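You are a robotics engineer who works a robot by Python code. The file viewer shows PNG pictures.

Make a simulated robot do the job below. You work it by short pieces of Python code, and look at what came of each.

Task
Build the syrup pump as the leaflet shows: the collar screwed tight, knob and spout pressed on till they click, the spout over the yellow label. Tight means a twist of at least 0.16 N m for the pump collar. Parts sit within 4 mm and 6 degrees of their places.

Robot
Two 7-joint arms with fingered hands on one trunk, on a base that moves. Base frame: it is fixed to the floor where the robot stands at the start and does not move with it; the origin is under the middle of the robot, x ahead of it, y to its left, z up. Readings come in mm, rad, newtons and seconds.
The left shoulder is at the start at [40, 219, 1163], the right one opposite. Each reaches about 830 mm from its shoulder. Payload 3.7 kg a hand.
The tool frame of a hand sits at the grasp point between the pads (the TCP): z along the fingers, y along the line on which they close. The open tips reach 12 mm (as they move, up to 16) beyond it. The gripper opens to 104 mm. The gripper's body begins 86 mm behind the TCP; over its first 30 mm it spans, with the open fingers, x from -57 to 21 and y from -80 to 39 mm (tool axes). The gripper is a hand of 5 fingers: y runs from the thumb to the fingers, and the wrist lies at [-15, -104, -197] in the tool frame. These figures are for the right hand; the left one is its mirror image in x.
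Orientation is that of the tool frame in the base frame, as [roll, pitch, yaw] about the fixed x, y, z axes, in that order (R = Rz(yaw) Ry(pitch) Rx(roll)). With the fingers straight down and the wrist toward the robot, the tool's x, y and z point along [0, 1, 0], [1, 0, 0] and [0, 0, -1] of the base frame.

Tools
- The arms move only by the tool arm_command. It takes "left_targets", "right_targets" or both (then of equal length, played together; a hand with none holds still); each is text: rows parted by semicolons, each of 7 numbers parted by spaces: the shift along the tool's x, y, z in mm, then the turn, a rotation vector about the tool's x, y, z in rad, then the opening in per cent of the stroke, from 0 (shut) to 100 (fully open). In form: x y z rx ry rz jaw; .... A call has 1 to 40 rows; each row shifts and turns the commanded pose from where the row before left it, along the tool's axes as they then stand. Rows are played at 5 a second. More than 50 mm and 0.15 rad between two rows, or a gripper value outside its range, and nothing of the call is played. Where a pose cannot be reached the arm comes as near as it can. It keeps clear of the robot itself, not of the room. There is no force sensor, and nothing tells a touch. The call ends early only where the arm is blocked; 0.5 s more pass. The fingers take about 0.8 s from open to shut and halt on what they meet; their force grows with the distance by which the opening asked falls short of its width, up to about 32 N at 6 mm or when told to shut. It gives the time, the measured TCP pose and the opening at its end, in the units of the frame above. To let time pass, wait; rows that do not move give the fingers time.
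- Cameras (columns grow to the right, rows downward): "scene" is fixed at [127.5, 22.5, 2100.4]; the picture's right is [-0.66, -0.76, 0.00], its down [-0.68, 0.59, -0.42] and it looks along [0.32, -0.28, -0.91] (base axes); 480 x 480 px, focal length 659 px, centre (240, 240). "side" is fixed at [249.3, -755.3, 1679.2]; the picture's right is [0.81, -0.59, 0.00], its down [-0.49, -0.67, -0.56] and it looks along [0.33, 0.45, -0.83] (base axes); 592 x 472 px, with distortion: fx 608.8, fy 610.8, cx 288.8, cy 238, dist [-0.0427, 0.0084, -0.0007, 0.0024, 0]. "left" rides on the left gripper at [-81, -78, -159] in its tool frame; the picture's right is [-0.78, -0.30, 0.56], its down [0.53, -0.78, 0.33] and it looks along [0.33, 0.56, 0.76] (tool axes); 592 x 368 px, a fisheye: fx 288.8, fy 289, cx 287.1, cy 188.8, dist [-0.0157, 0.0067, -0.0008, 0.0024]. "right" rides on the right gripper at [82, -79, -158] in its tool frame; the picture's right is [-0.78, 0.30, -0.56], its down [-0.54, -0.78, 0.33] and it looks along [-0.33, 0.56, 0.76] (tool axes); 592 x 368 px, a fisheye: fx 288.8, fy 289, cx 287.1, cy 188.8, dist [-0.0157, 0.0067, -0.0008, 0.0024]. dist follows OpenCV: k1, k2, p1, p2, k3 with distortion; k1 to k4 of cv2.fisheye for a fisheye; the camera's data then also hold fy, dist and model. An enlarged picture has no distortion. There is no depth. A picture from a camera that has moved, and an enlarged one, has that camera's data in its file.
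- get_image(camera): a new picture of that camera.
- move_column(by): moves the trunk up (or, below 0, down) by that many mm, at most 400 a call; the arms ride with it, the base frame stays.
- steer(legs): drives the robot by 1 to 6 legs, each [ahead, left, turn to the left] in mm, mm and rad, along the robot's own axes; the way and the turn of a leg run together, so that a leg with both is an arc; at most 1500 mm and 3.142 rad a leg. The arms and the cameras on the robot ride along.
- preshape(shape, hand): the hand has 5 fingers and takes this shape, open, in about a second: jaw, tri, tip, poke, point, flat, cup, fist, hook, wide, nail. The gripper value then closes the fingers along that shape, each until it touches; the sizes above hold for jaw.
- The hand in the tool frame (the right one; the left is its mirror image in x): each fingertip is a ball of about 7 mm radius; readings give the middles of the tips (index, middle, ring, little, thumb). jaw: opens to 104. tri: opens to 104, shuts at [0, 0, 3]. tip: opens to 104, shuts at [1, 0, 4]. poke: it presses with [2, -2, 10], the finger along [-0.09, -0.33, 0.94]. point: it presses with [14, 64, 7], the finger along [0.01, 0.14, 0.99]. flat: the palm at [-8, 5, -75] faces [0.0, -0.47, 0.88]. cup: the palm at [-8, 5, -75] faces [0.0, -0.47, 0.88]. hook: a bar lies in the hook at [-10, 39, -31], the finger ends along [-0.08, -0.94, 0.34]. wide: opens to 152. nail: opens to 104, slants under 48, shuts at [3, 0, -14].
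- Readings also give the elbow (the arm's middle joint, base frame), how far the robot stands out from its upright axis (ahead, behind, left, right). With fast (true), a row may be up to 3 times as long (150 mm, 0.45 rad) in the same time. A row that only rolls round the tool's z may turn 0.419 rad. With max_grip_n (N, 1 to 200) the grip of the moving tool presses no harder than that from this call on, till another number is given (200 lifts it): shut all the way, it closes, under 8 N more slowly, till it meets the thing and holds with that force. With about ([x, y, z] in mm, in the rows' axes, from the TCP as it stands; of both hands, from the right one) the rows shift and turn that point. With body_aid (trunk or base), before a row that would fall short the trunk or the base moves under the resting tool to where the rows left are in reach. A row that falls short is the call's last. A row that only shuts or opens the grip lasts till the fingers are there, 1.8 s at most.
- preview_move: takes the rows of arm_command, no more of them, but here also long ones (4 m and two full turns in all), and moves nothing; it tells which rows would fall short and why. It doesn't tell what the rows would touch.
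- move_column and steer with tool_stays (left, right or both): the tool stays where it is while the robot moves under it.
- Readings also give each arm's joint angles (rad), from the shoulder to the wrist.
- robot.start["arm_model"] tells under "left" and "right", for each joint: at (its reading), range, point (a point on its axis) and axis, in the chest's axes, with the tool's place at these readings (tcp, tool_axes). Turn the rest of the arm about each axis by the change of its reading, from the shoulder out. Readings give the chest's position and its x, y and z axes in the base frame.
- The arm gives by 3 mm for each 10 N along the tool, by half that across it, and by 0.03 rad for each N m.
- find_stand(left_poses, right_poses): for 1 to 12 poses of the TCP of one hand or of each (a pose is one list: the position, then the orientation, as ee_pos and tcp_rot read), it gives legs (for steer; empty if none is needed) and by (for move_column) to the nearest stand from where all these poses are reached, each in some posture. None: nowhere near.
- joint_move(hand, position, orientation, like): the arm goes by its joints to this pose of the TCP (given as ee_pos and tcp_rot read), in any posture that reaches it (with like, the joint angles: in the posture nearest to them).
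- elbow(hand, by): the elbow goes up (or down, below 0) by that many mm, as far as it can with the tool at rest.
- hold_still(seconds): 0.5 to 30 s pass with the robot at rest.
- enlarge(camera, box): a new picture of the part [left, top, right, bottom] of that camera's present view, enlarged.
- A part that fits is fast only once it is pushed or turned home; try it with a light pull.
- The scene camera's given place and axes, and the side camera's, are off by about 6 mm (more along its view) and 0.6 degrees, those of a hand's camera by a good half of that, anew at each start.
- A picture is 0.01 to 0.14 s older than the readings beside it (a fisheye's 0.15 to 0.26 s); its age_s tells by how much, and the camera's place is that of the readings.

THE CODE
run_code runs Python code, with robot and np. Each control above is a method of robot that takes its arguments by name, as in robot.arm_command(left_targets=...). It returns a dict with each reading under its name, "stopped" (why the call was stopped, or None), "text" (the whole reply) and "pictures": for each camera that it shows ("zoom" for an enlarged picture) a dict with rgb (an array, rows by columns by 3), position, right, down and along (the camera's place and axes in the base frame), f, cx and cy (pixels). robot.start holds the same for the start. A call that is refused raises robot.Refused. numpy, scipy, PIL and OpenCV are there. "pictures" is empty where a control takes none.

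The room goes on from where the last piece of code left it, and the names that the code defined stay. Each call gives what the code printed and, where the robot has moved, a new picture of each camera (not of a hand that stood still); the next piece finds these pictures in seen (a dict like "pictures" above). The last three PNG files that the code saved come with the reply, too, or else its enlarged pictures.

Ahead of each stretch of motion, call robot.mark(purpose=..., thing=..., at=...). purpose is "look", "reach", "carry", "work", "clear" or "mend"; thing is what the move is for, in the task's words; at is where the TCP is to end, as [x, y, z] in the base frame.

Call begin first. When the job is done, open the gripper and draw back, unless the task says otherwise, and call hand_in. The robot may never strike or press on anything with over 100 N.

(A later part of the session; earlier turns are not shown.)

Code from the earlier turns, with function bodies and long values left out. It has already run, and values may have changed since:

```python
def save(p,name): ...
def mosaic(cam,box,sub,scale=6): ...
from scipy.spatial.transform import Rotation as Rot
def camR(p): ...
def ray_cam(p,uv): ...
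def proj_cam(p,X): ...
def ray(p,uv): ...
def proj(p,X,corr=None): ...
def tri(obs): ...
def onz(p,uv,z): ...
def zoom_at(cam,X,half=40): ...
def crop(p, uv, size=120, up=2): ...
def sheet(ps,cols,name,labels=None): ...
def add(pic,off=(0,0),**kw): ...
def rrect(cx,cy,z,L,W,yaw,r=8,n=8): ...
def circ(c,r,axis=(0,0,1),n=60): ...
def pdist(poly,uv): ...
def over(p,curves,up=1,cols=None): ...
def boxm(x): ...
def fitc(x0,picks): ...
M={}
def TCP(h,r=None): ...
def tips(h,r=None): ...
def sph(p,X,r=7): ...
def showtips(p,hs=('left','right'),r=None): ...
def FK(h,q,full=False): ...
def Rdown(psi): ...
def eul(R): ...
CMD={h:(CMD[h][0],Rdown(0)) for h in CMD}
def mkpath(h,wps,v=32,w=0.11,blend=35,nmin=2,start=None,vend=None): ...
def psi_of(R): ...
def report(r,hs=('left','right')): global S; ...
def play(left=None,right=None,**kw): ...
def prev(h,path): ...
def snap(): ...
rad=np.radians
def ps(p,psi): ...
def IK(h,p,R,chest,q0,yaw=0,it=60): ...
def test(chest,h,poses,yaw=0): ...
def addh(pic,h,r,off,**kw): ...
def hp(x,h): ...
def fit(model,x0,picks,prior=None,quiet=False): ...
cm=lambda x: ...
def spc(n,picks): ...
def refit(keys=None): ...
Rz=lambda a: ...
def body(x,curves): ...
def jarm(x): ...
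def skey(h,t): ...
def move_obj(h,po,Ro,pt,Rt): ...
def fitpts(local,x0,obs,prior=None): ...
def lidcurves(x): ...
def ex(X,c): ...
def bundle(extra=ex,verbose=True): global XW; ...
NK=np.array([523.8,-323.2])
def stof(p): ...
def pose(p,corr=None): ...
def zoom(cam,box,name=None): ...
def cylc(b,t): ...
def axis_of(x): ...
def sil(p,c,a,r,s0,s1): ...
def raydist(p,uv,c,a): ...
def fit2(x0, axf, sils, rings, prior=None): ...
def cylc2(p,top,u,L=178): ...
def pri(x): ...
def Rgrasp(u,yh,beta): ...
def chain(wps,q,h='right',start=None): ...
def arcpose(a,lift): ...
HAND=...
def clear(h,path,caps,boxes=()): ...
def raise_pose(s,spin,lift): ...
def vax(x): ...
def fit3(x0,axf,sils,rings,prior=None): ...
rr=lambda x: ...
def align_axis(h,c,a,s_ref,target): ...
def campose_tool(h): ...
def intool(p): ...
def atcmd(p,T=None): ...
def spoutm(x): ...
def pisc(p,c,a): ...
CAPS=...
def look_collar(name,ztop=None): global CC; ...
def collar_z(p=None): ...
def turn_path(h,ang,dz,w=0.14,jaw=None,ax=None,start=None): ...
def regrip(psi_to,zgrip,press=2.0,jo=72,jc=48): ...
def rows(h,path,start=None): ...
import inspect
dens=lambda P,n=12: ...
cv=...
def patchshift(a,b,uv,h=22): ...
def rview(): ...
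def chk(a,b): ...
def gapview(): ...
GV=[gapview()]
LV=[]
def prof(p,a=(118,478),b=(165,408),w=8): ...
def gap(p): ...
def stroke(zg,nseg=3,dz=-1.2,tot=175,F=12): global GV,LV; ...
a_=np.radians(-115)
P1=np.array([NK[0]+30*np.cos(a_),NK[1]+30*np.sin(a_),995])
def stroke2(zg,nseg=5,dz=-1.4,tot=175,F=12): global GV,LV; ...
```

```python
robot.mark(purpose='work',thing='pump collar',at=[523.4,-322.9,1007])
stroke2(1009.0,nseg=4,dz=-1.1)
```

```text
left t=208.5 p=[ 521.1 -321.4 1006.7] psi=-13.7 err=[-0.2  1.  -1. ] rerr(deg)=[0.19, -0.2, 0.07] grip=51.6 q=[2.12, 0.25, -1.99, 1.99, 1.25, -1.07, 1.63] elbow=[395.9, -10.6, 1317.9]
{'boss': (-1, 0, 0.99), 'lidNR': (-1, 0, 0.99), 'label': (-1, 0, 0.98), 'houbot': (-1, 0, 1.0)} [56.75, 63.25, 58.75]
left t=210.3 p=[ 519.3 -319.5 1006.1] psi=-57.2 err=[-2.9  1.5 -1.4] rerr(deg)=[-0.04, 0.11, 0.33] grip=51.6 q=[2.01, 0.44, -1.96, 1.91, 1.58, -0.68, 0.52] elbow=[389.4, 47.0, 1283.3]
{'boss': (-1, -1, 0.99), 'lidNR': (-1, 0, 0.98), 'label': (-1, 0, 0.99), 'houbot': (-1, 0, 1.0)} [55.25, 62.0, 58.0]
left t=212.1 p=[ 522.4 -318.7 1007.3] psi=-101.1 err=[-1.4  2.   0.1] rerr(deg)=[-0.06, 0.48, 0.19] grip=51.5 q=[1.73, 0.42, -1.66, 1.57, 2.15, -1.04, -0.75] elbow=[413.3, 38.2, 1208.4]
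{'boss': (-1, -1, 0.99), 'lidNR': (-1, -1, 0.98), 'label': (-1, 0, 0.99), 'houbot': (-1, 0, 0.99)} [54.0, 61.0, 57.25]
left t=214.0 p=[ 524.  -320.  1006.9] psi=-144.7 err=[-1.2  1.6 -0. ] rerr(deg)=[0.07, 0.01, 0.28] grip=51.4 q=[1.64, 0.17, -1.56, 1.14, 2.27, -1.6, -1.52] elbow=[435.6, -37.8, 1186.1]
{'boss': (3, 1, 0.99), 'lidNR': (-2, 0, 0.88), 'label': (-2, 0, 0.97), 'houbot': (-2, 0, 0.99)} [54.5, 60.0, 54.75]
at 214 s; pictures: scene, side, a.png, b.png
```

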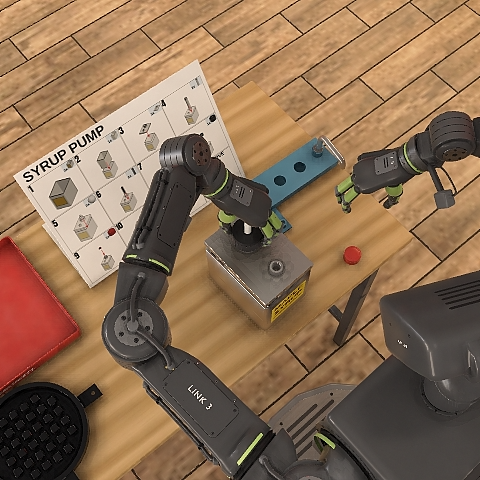

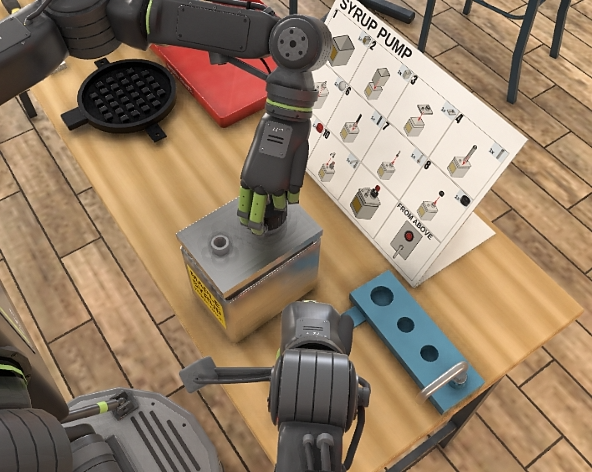

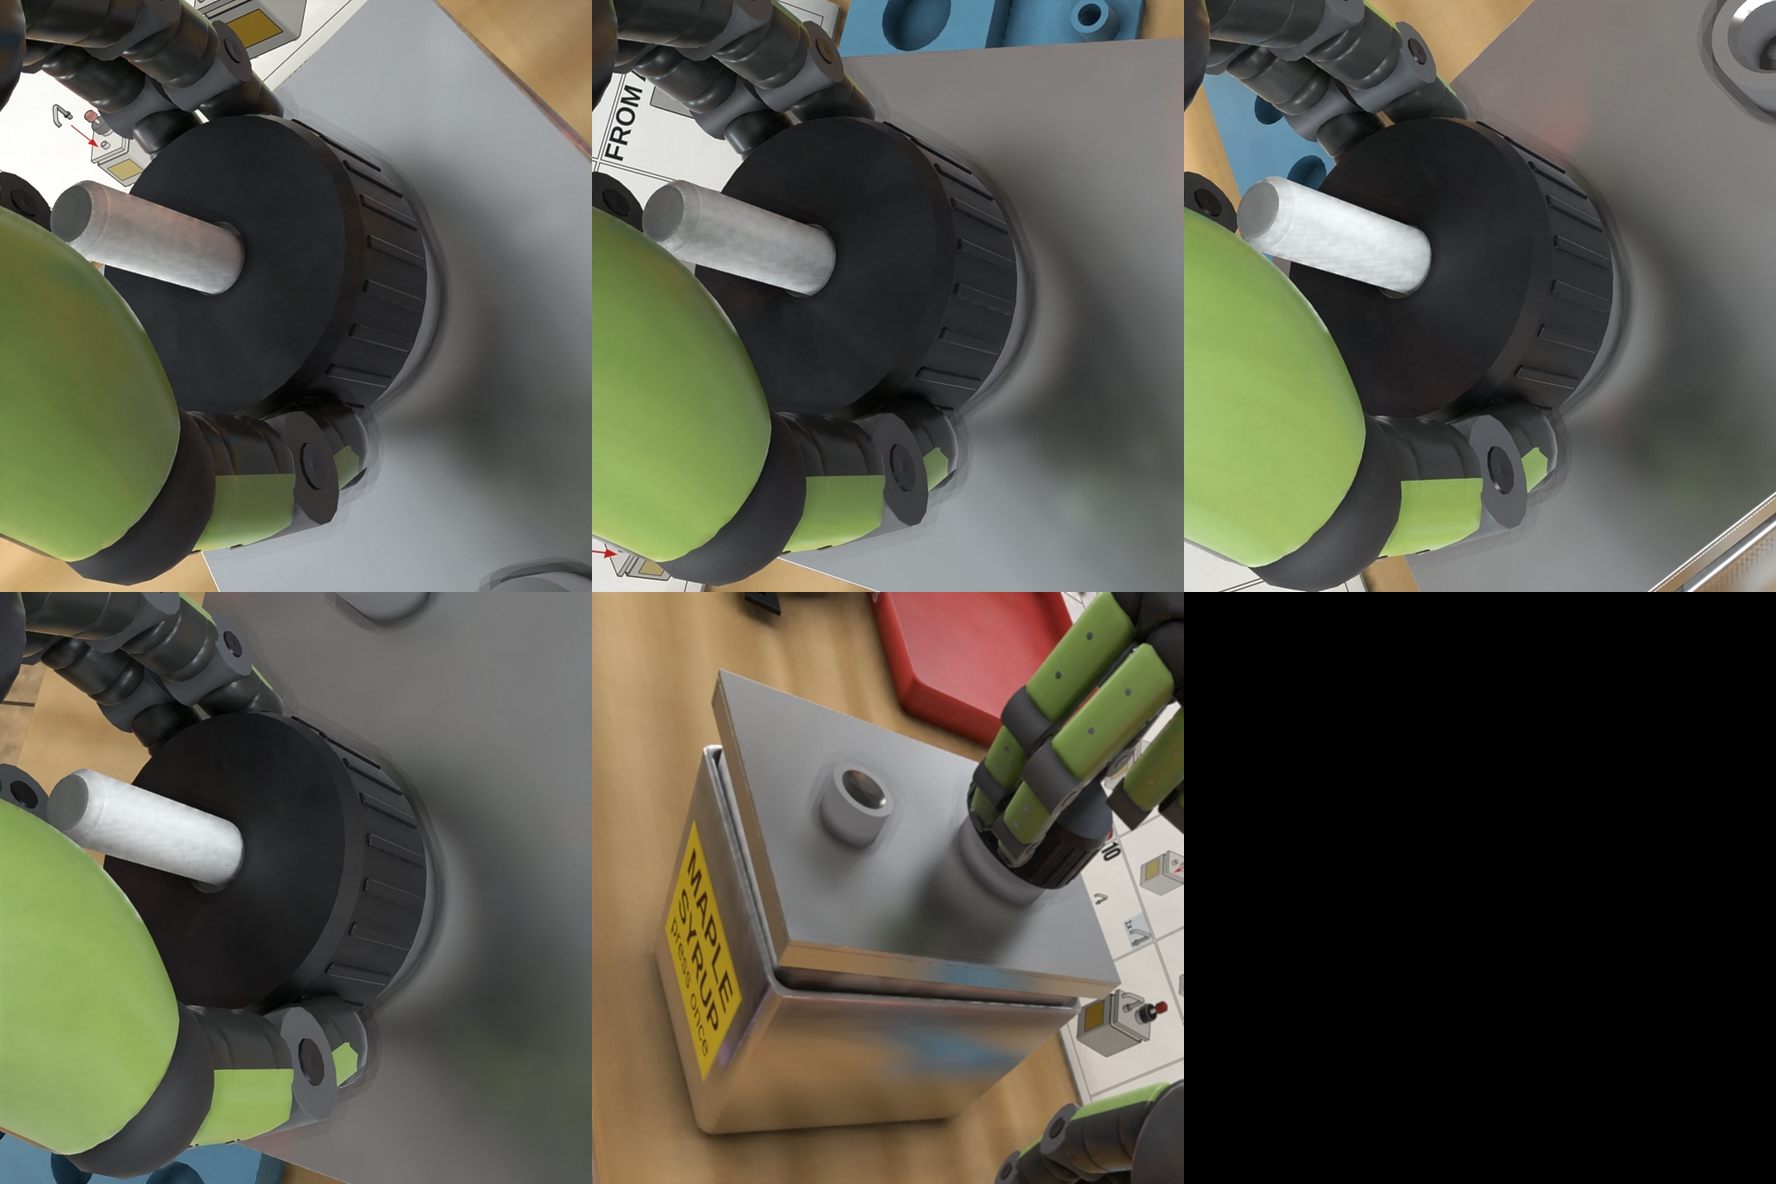

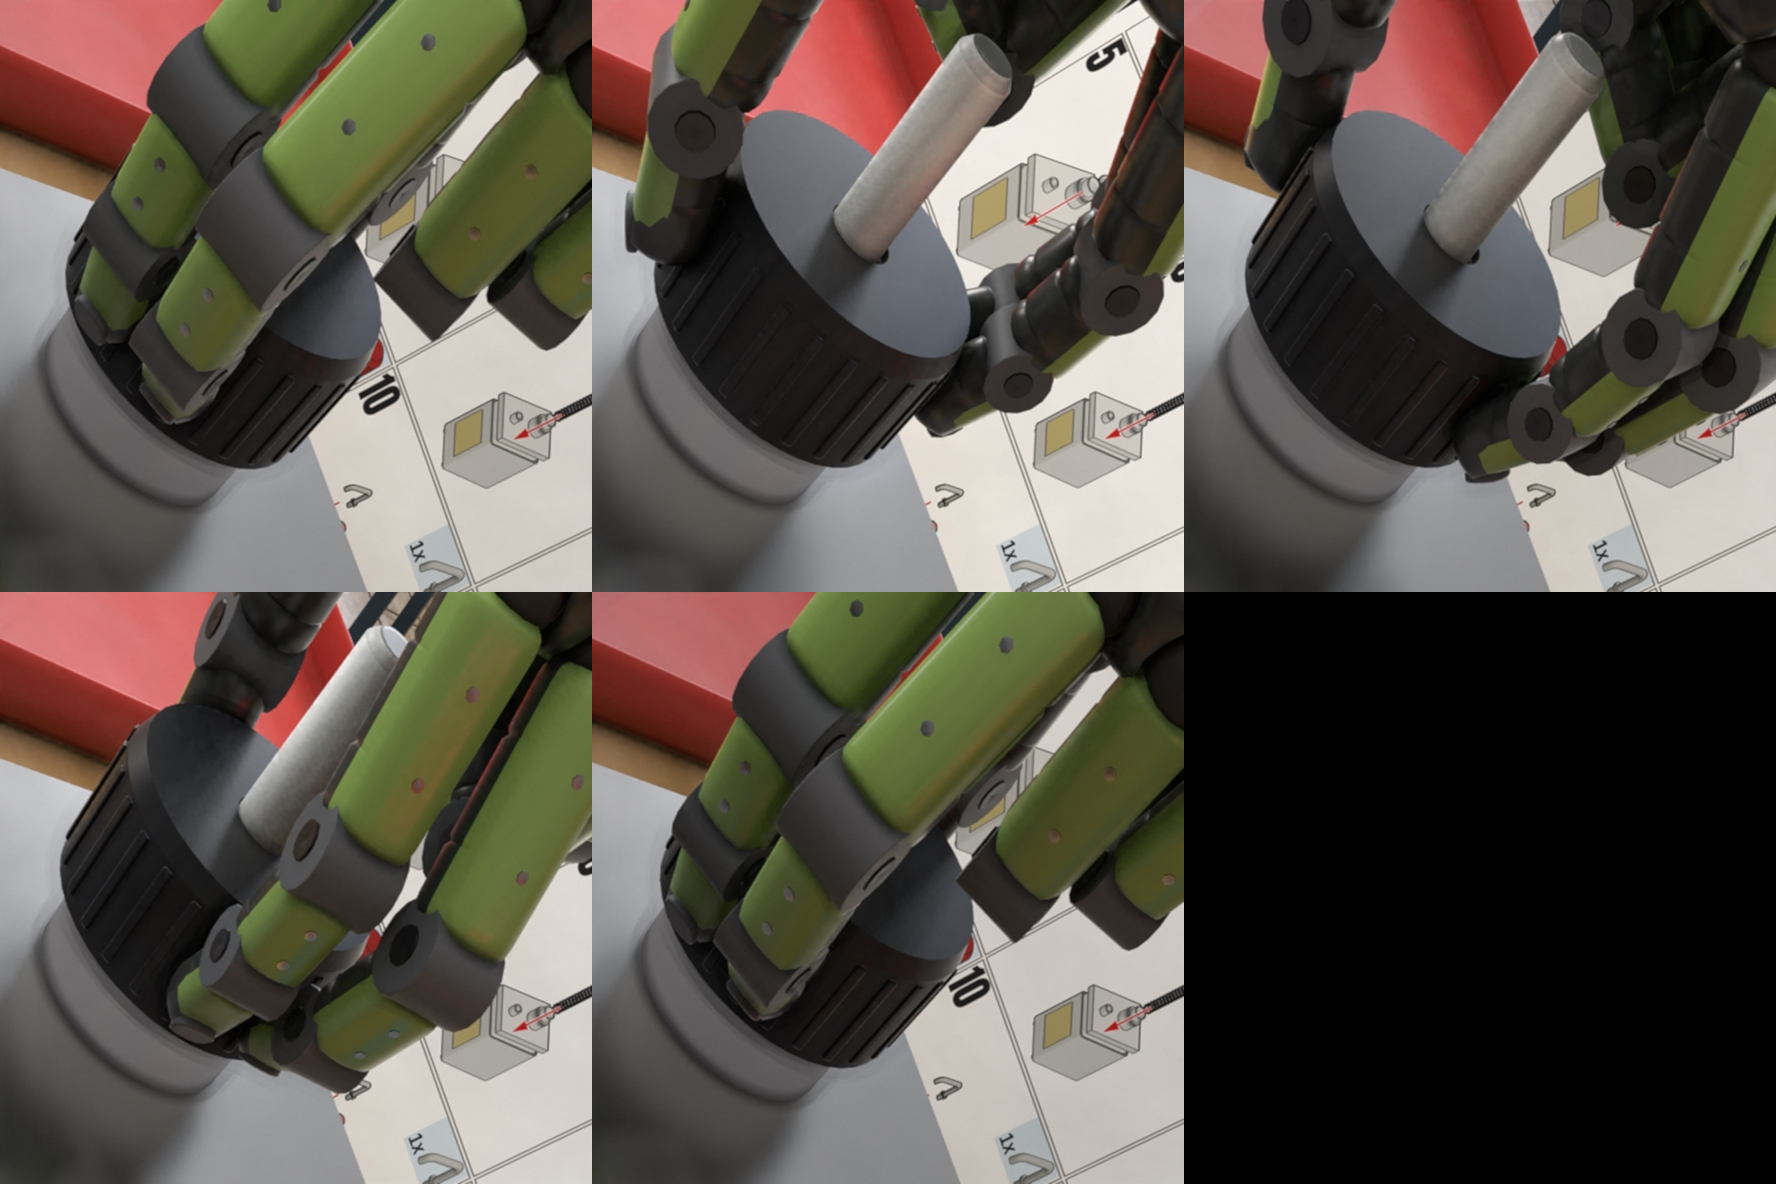

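```python
robot.mark(purpose='work',thing='pump collar',at=[523.4,-322.9,1007])
stroke2(1008.6,nseg=1,dz=-0.2,tot=20)
```

```text
left t=219.6 p=[ 520.9 -319.8 1006.6] psi=10.3 err=[-0.3  3.5 -0.8] rerr(deg)=[0.03, 0.16, 0.27] grip=52.3 q=[2.17, 0.09, -2.01, 1.9, 1.4, -1.27, 1.99] elbow=[387.9, -59.2, 1335.8]
{'boss': (0, 0, 0.99), 'lidNR': (0, 0, 0.96), 'label': (1, 0, 0.97), 'houbot': (1, 0, 1.0)} [54.75, 59.75, 53.5]
at 220 s; pictures: scene, left, side, a.png, b.png
```

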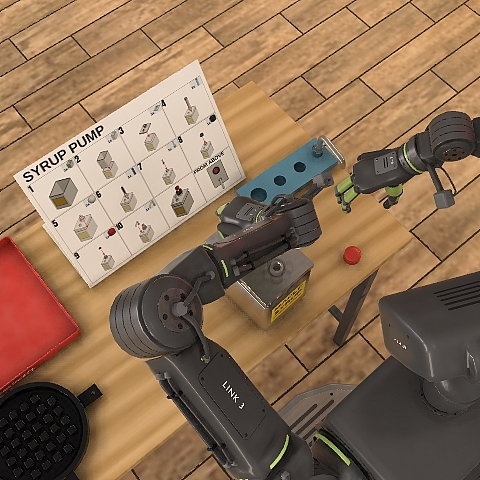

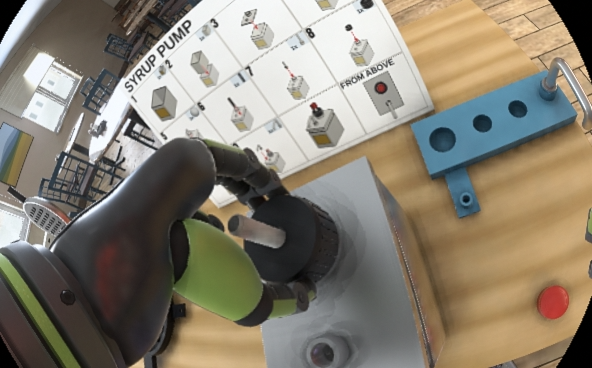

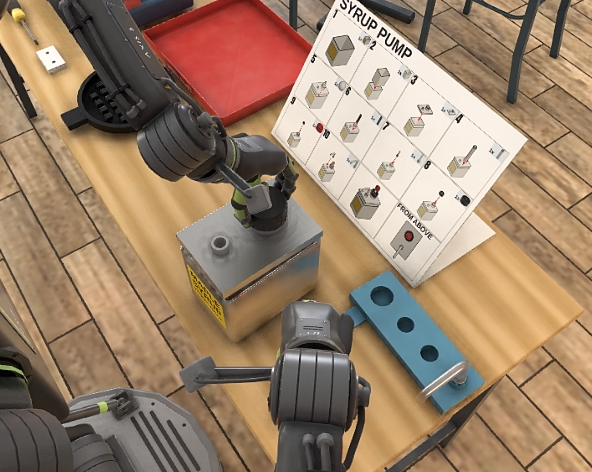

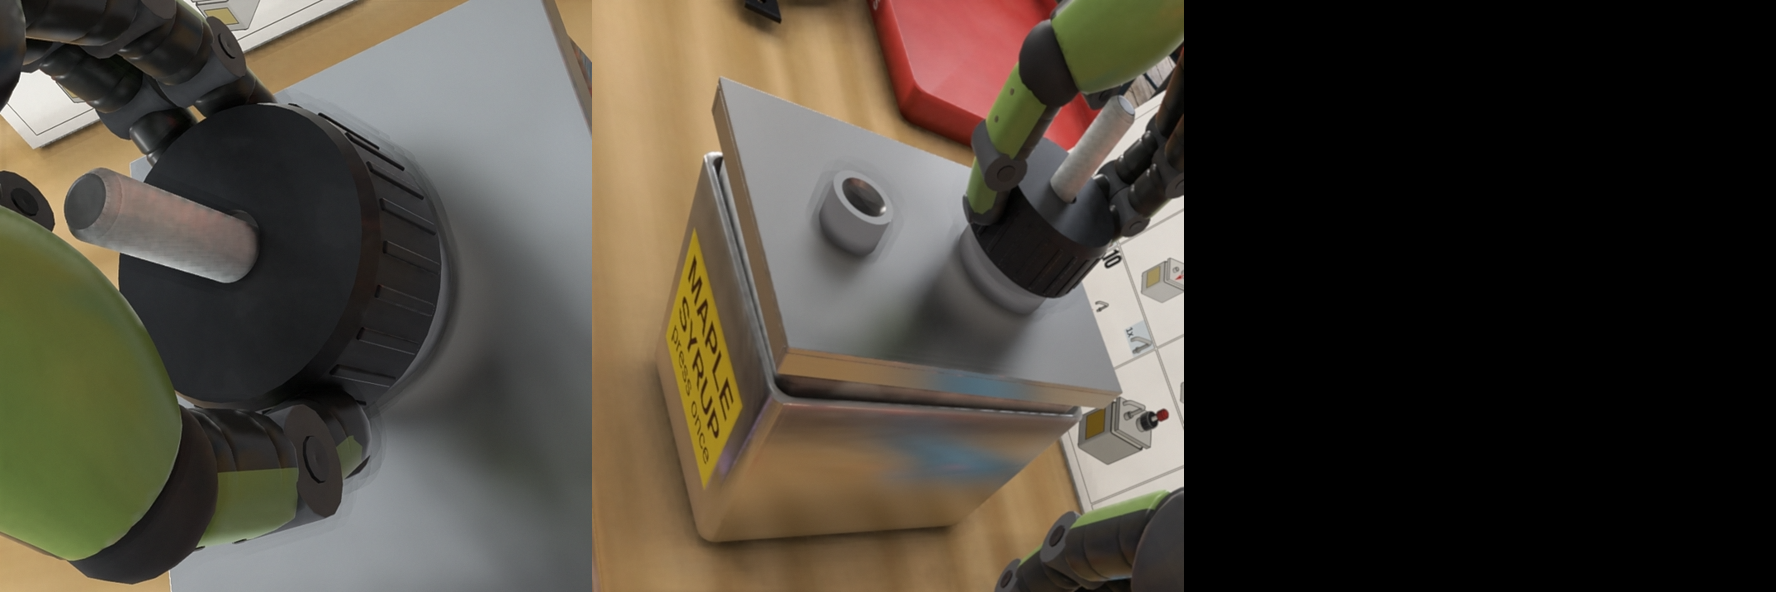

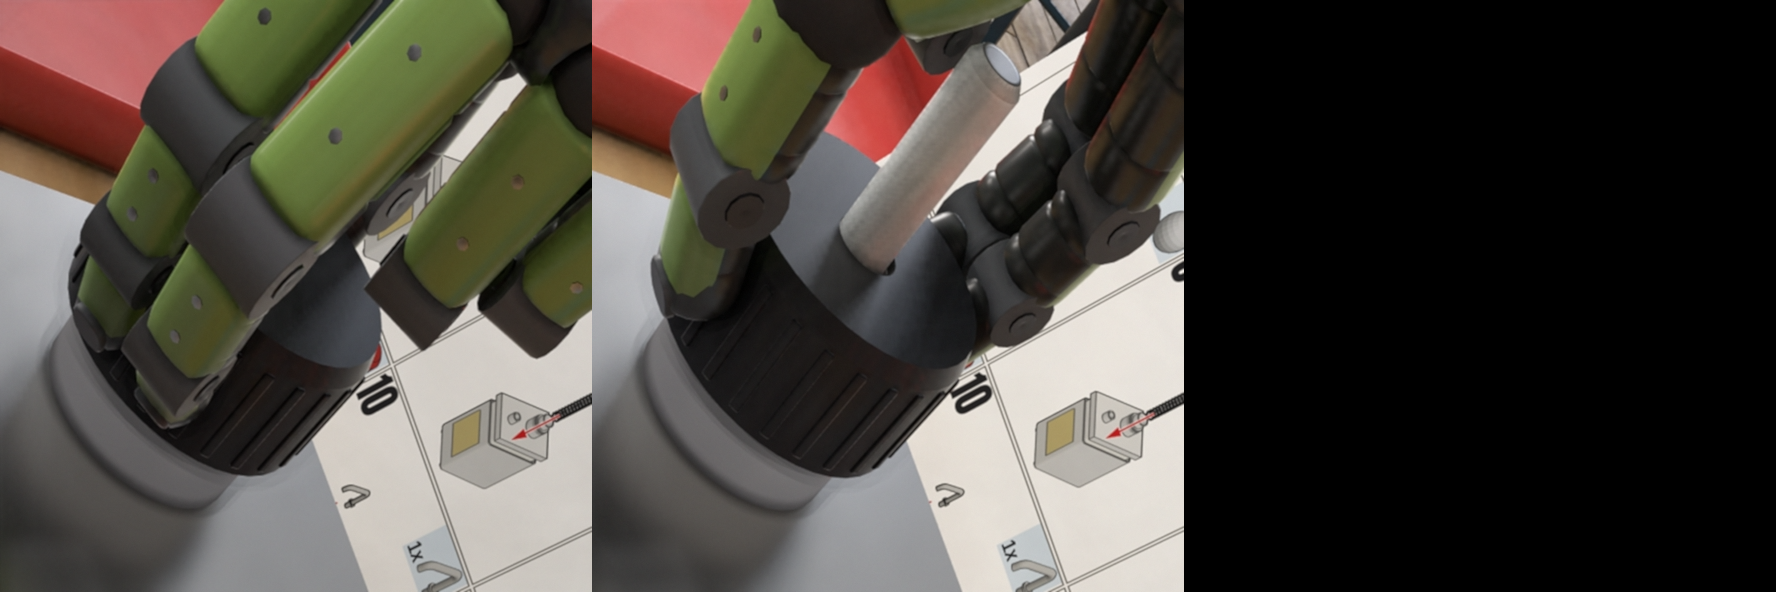

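```python
def ribs_view():
    return {'l':zoom('left',[270,180,350,290]),'r':zoom('right',[272,28,330,76]),'s':zoom_at('side',[*NK,1005],30),'w':rview()}
def ench(p,g=0.55):
    q=dict(p); q['rgb']=(255*np.clip(p['rgb']/140.,0,1)**g).astype(np.uint8); return q
V0=ribs_view()
play(left=turn_path('left',rad(-7),-0.05,w=0.1))
V1=ribs_view(); print(chk(V0['w'],V1['w']))
sheet([ench(V[k]) for V in (V0,V1) for k in 'lrs'],3,'a.png')
```

```text
left t=220.6 p=[ 521.2 -320.  1006.6] psi=3.6 err=[-0.   3.  -0.7] rerr(deg)=[-0.1, -0.21, 0.56] grip=52.3 q=[2.16, 0.14, -2.01, 1.94, 1.35, -1.21, 1.91] elbow=[387.1, -50.8, 1331.7]
{'boss': (0, 0, 1.0), 'lidNR': (0, 0, 0.95), 'label': (1, 1, 0.97), 'houbot': (0, 0, 1.0)}
at 221 s; pictures: scene, left, side, a.png
```

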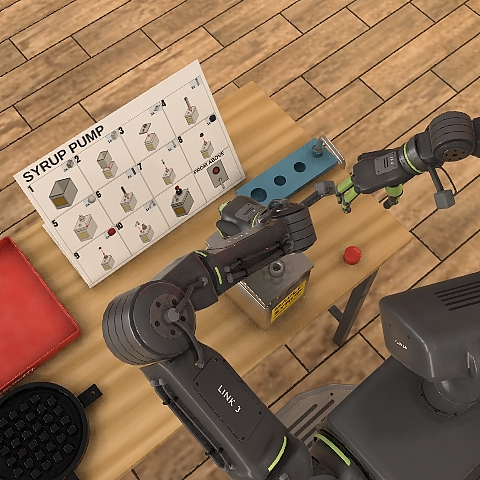

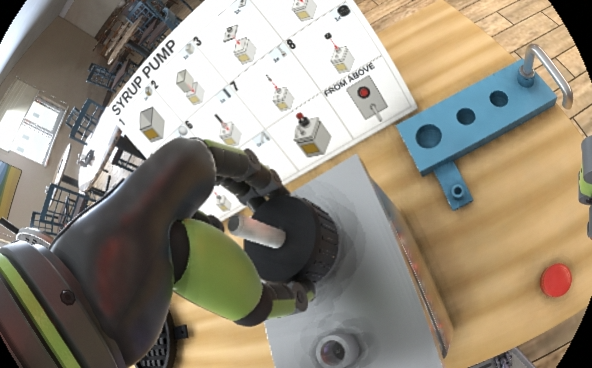

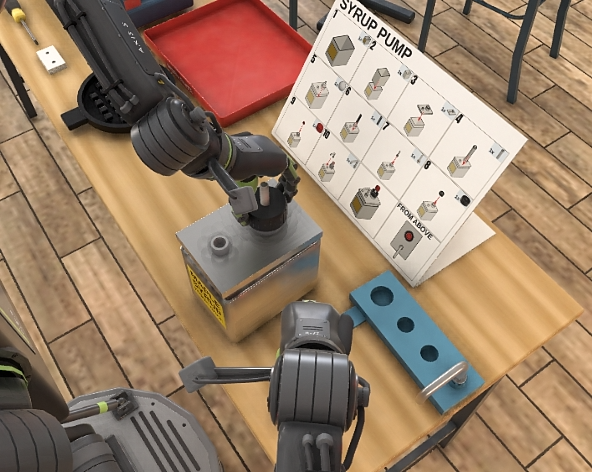

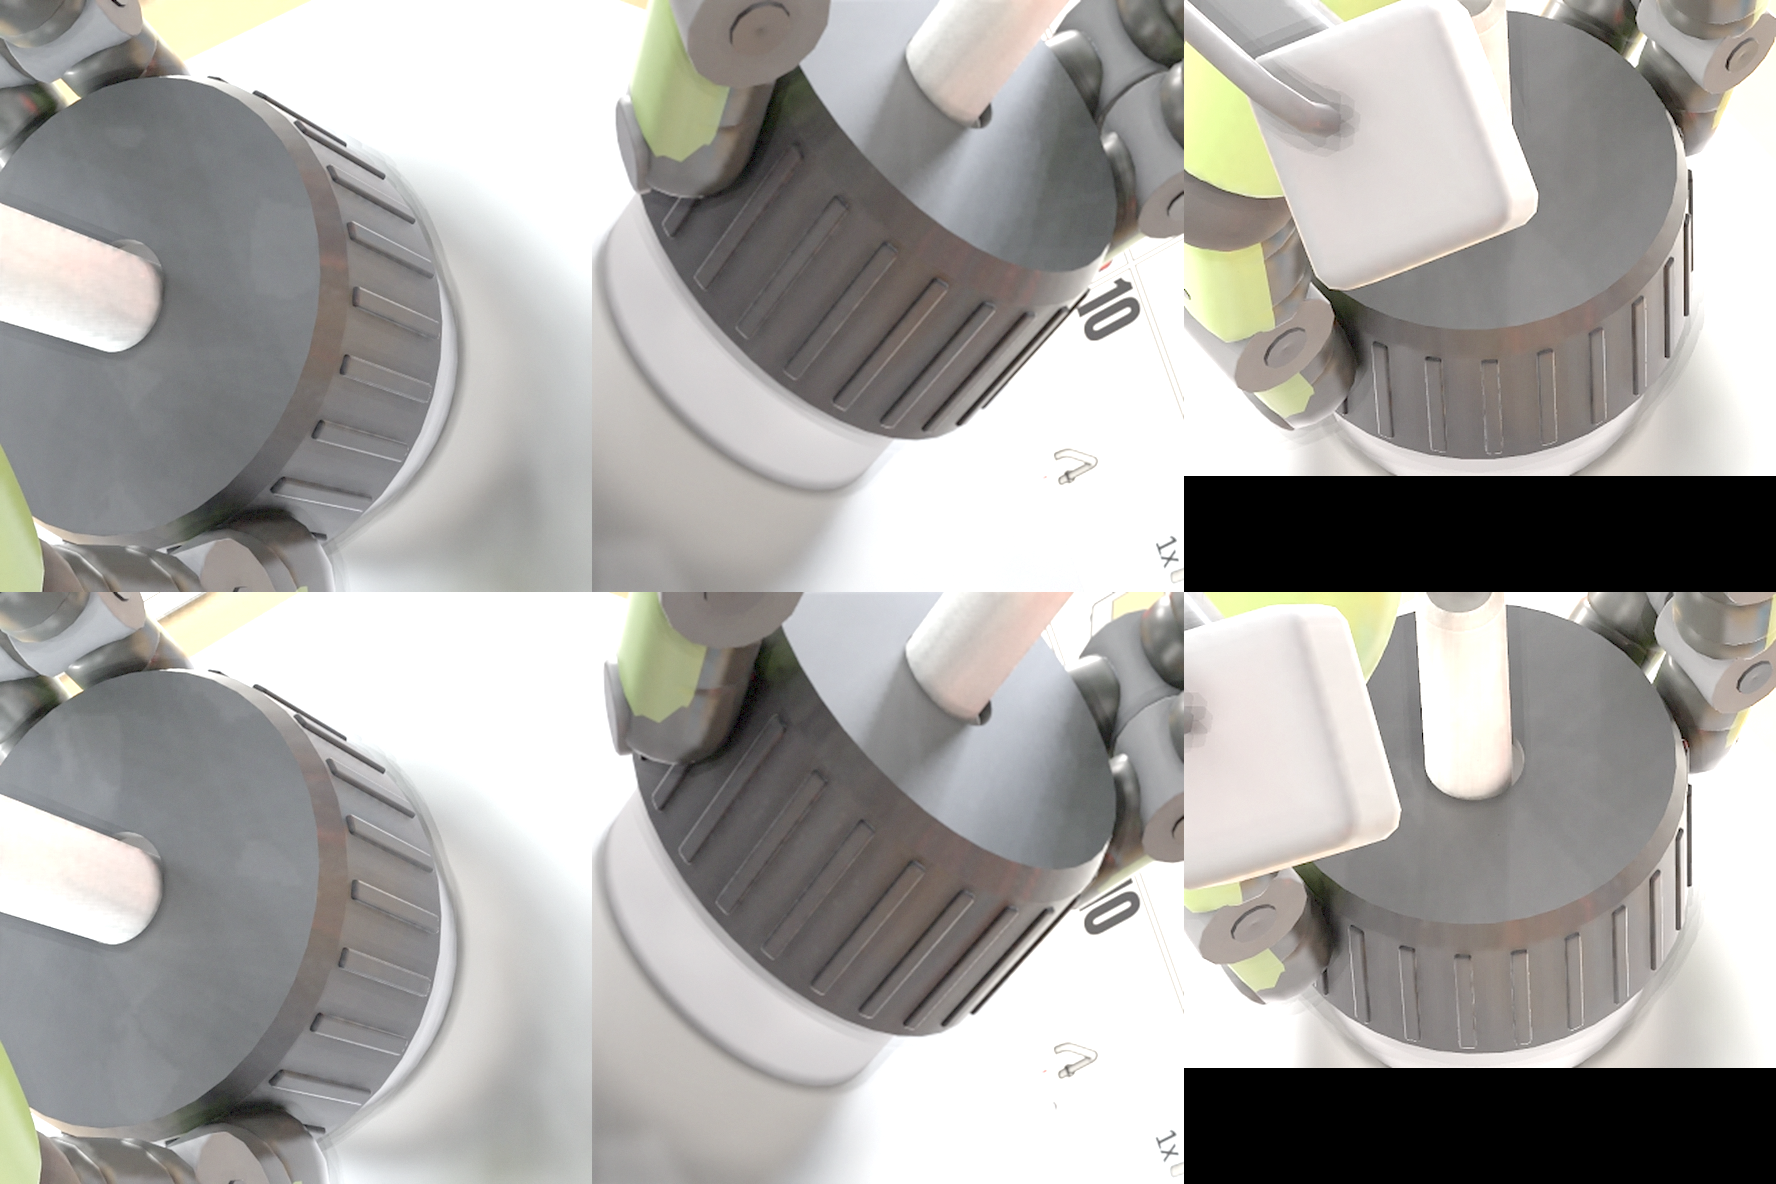

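```python
def cont(segs,dzr=1.0/175):
    global VV
    VV=[ribs_view()]
    for a in segs:
        play(left=turn_path('left',rad(-a),-a*dzr,w=0.145))
        VV.append(ribs_view()); c=chk(VV[0]['w'],VV[-1]['w']); s=patchshift(ench(VV[0]['l']),ench(VV[-1]['l']),(385,340),h=36); print(c,'ribs',s,[float(g[2]) for g in gap(gapview())])
        if max(abs(c['label'][0]),abs(c['label'][1]))>4 or max(abs(c['boss'][0]),abs(c['boss'][1]))>7 or c['boss'][2]<.9: print('follows'); break
        if abs(s[1])>12: print('slip'); break
        if abs(np.degrees(Rot.from_matrix(TCP('left')[1]@CMD['left'][1].T).as_rotvec()[2]))>0.9: print('torque'); break
    sheet([ench(V['l']) for V in VV]+[VV[-1]['w']],3,'a.png')
cont([28,30,30,30,30])
```

```text
left t=222.2 p=[ 524.1 -316.7 1007.4] psi=-23.7 err=[2.7 5.3 0.2] rerr(deg)=[0.26, -0.4, 1.35] grip=51.0 q=[2.13, 0.3, -2.02, 2.0, 1.25, -0.94, 1.45] elbow=[388.5, 6.2, 1321.8]
{'boss': (1, 2, 0.99), 'lidNR': (-3, -1, 0.97), 'label': (0, -1, 0.89), 'houbot': (-2, 0, 0.99)} ribs (30, -30, 0.48) [54.75, 59.5, 51.25]
slip
at 222 s; pictures: scene, left, side, a.png
```

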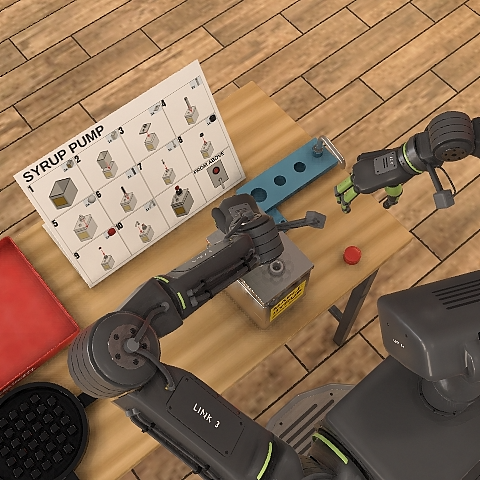

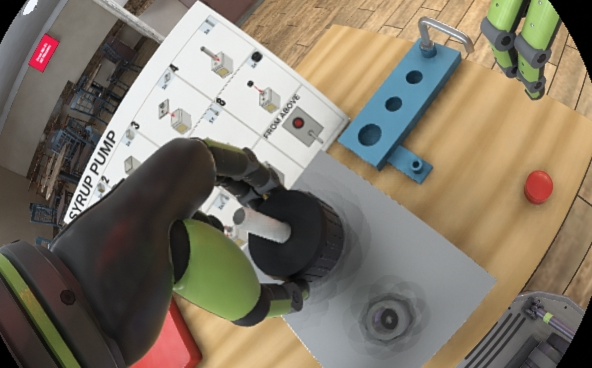

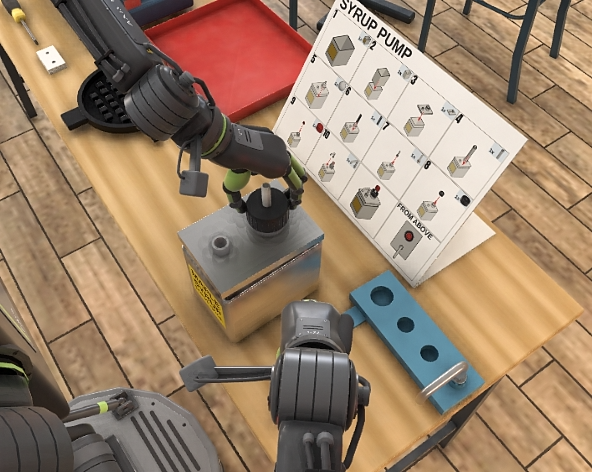

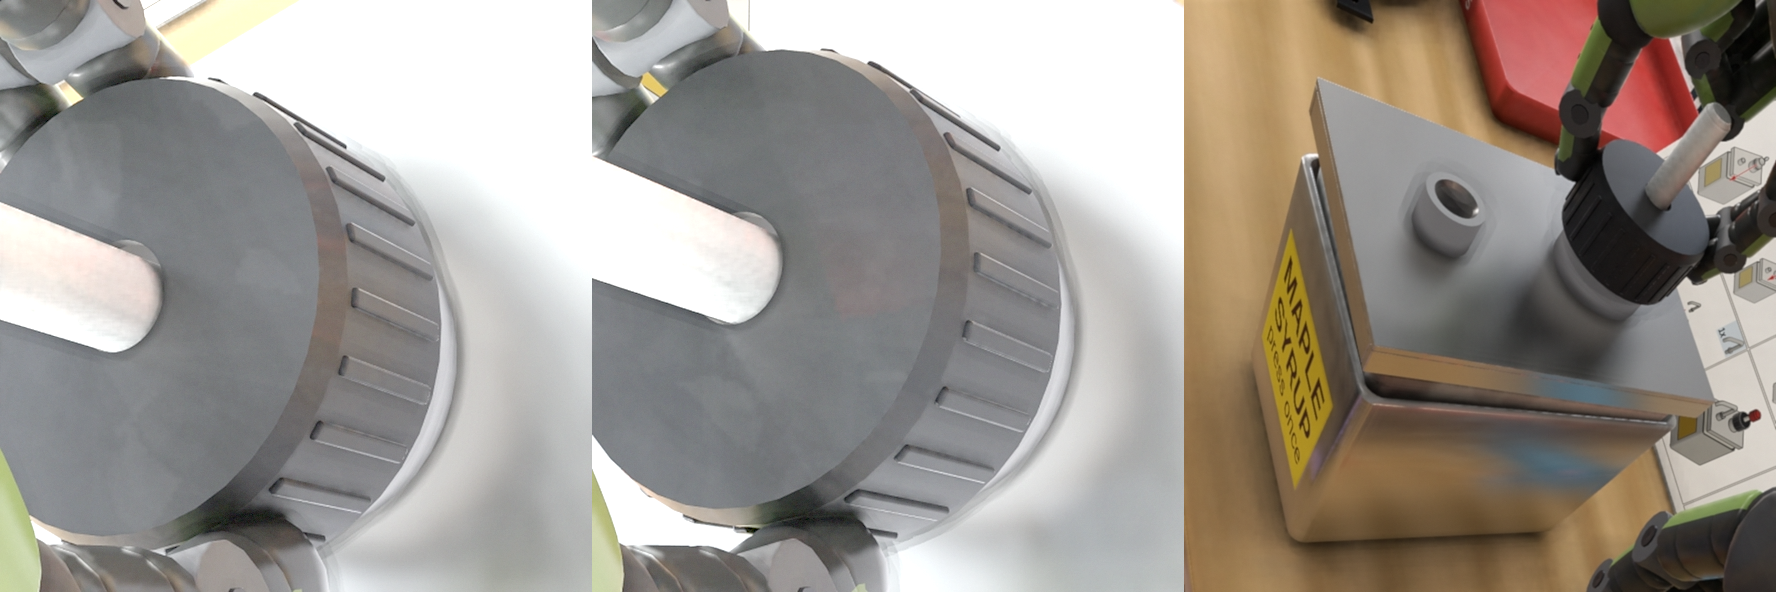

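```python
sheet([ench(VV[0]['r']),ench(VV[0]['s']),VV[0]['w'],ench(VV[1]['r']),ench(VV[1]['s']),VV[1]['w']],3,'a.png')
snap()
A=[zoom_at('side',[490,-323,930],110),zoom_at('scene',[490,-323,930],80)]
sheet([over(p,cv[:3]) for p in A],2,'b.png')
```

```text
at 222 s; pictures: a.png, b.png
```

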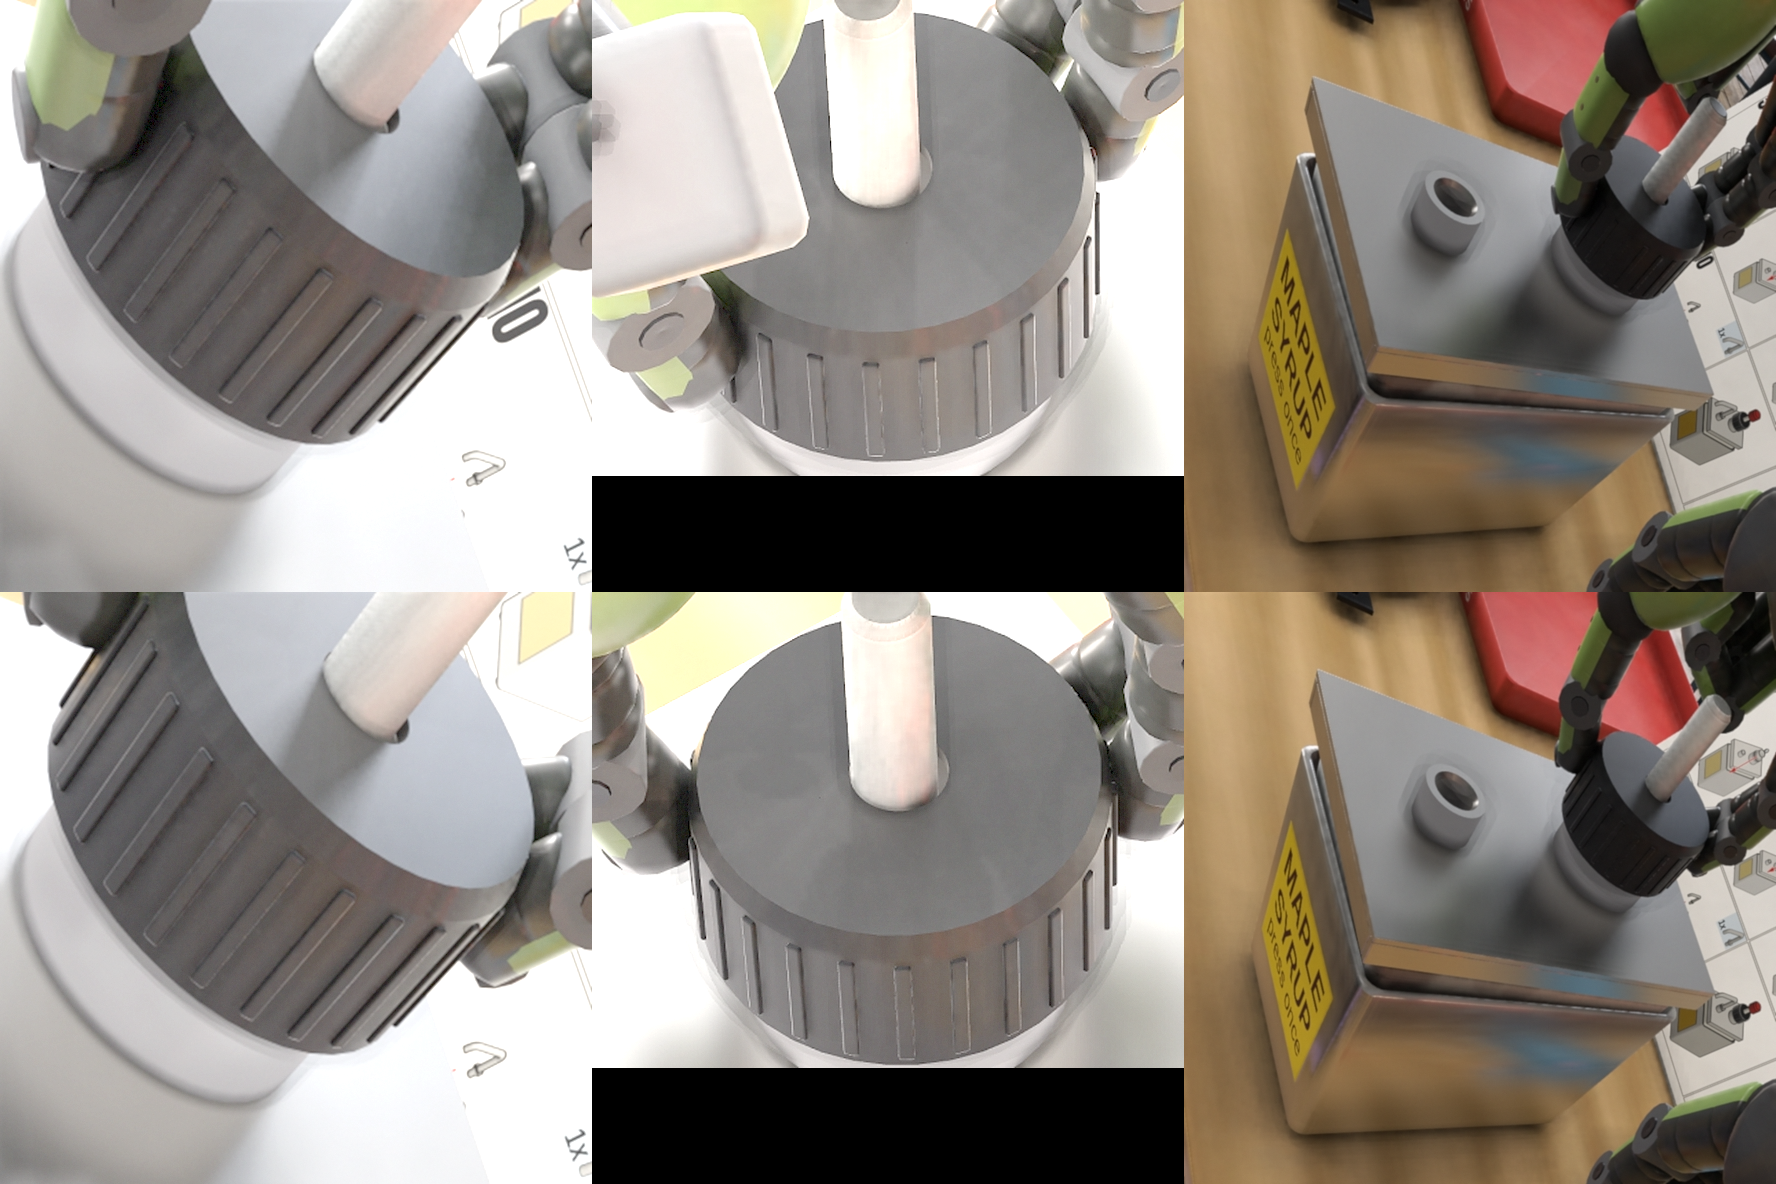

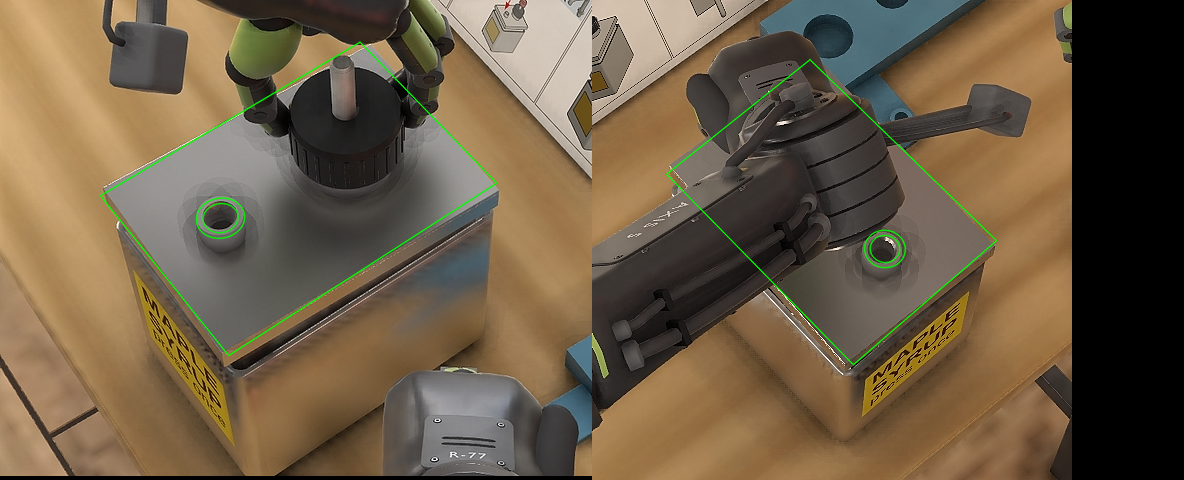

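```python
KN=np.array([411.7,-517.2,823.4])
A=[zoom_at('right',KN-[0,0,9],26),zoom_at('scene',KN-[0,0,9],20),atcmd(zoom_at('left',KN-[0,0,9],26)),zoom('side',[285,112,335,152]),zoom('side',[340,178,395,225]),zoom('side',[378,215,433,262])]
kc=lambda c,a=np.array([0,0,1.]):[circ(c,16.5,a),circ(c-1.5*a,18,a),circ(c-18*a,18,a)]
sheet([over(p,kc(KN)) for p in A[:2]]+A[2:],3,'a.png')
print(M['knob_top'],M['knob_bot'])
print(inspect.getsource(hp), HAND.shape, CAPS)
```

```text
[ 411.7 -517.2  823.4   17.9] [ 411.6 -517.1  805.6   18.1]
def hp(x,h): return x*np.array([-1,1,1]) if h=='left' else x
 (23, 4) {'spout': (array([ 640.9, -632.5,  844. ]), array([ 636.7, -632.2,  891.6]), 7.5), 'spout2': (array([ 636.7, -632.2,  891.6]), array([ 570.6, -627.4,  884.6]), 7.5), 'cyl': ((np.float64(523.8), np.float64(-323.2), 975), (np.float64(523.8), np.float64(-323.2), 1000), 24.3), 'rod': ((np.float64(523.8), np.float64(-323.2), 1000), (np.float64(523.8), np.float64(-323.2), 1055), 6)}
at 222 s; pictures: a.png
```

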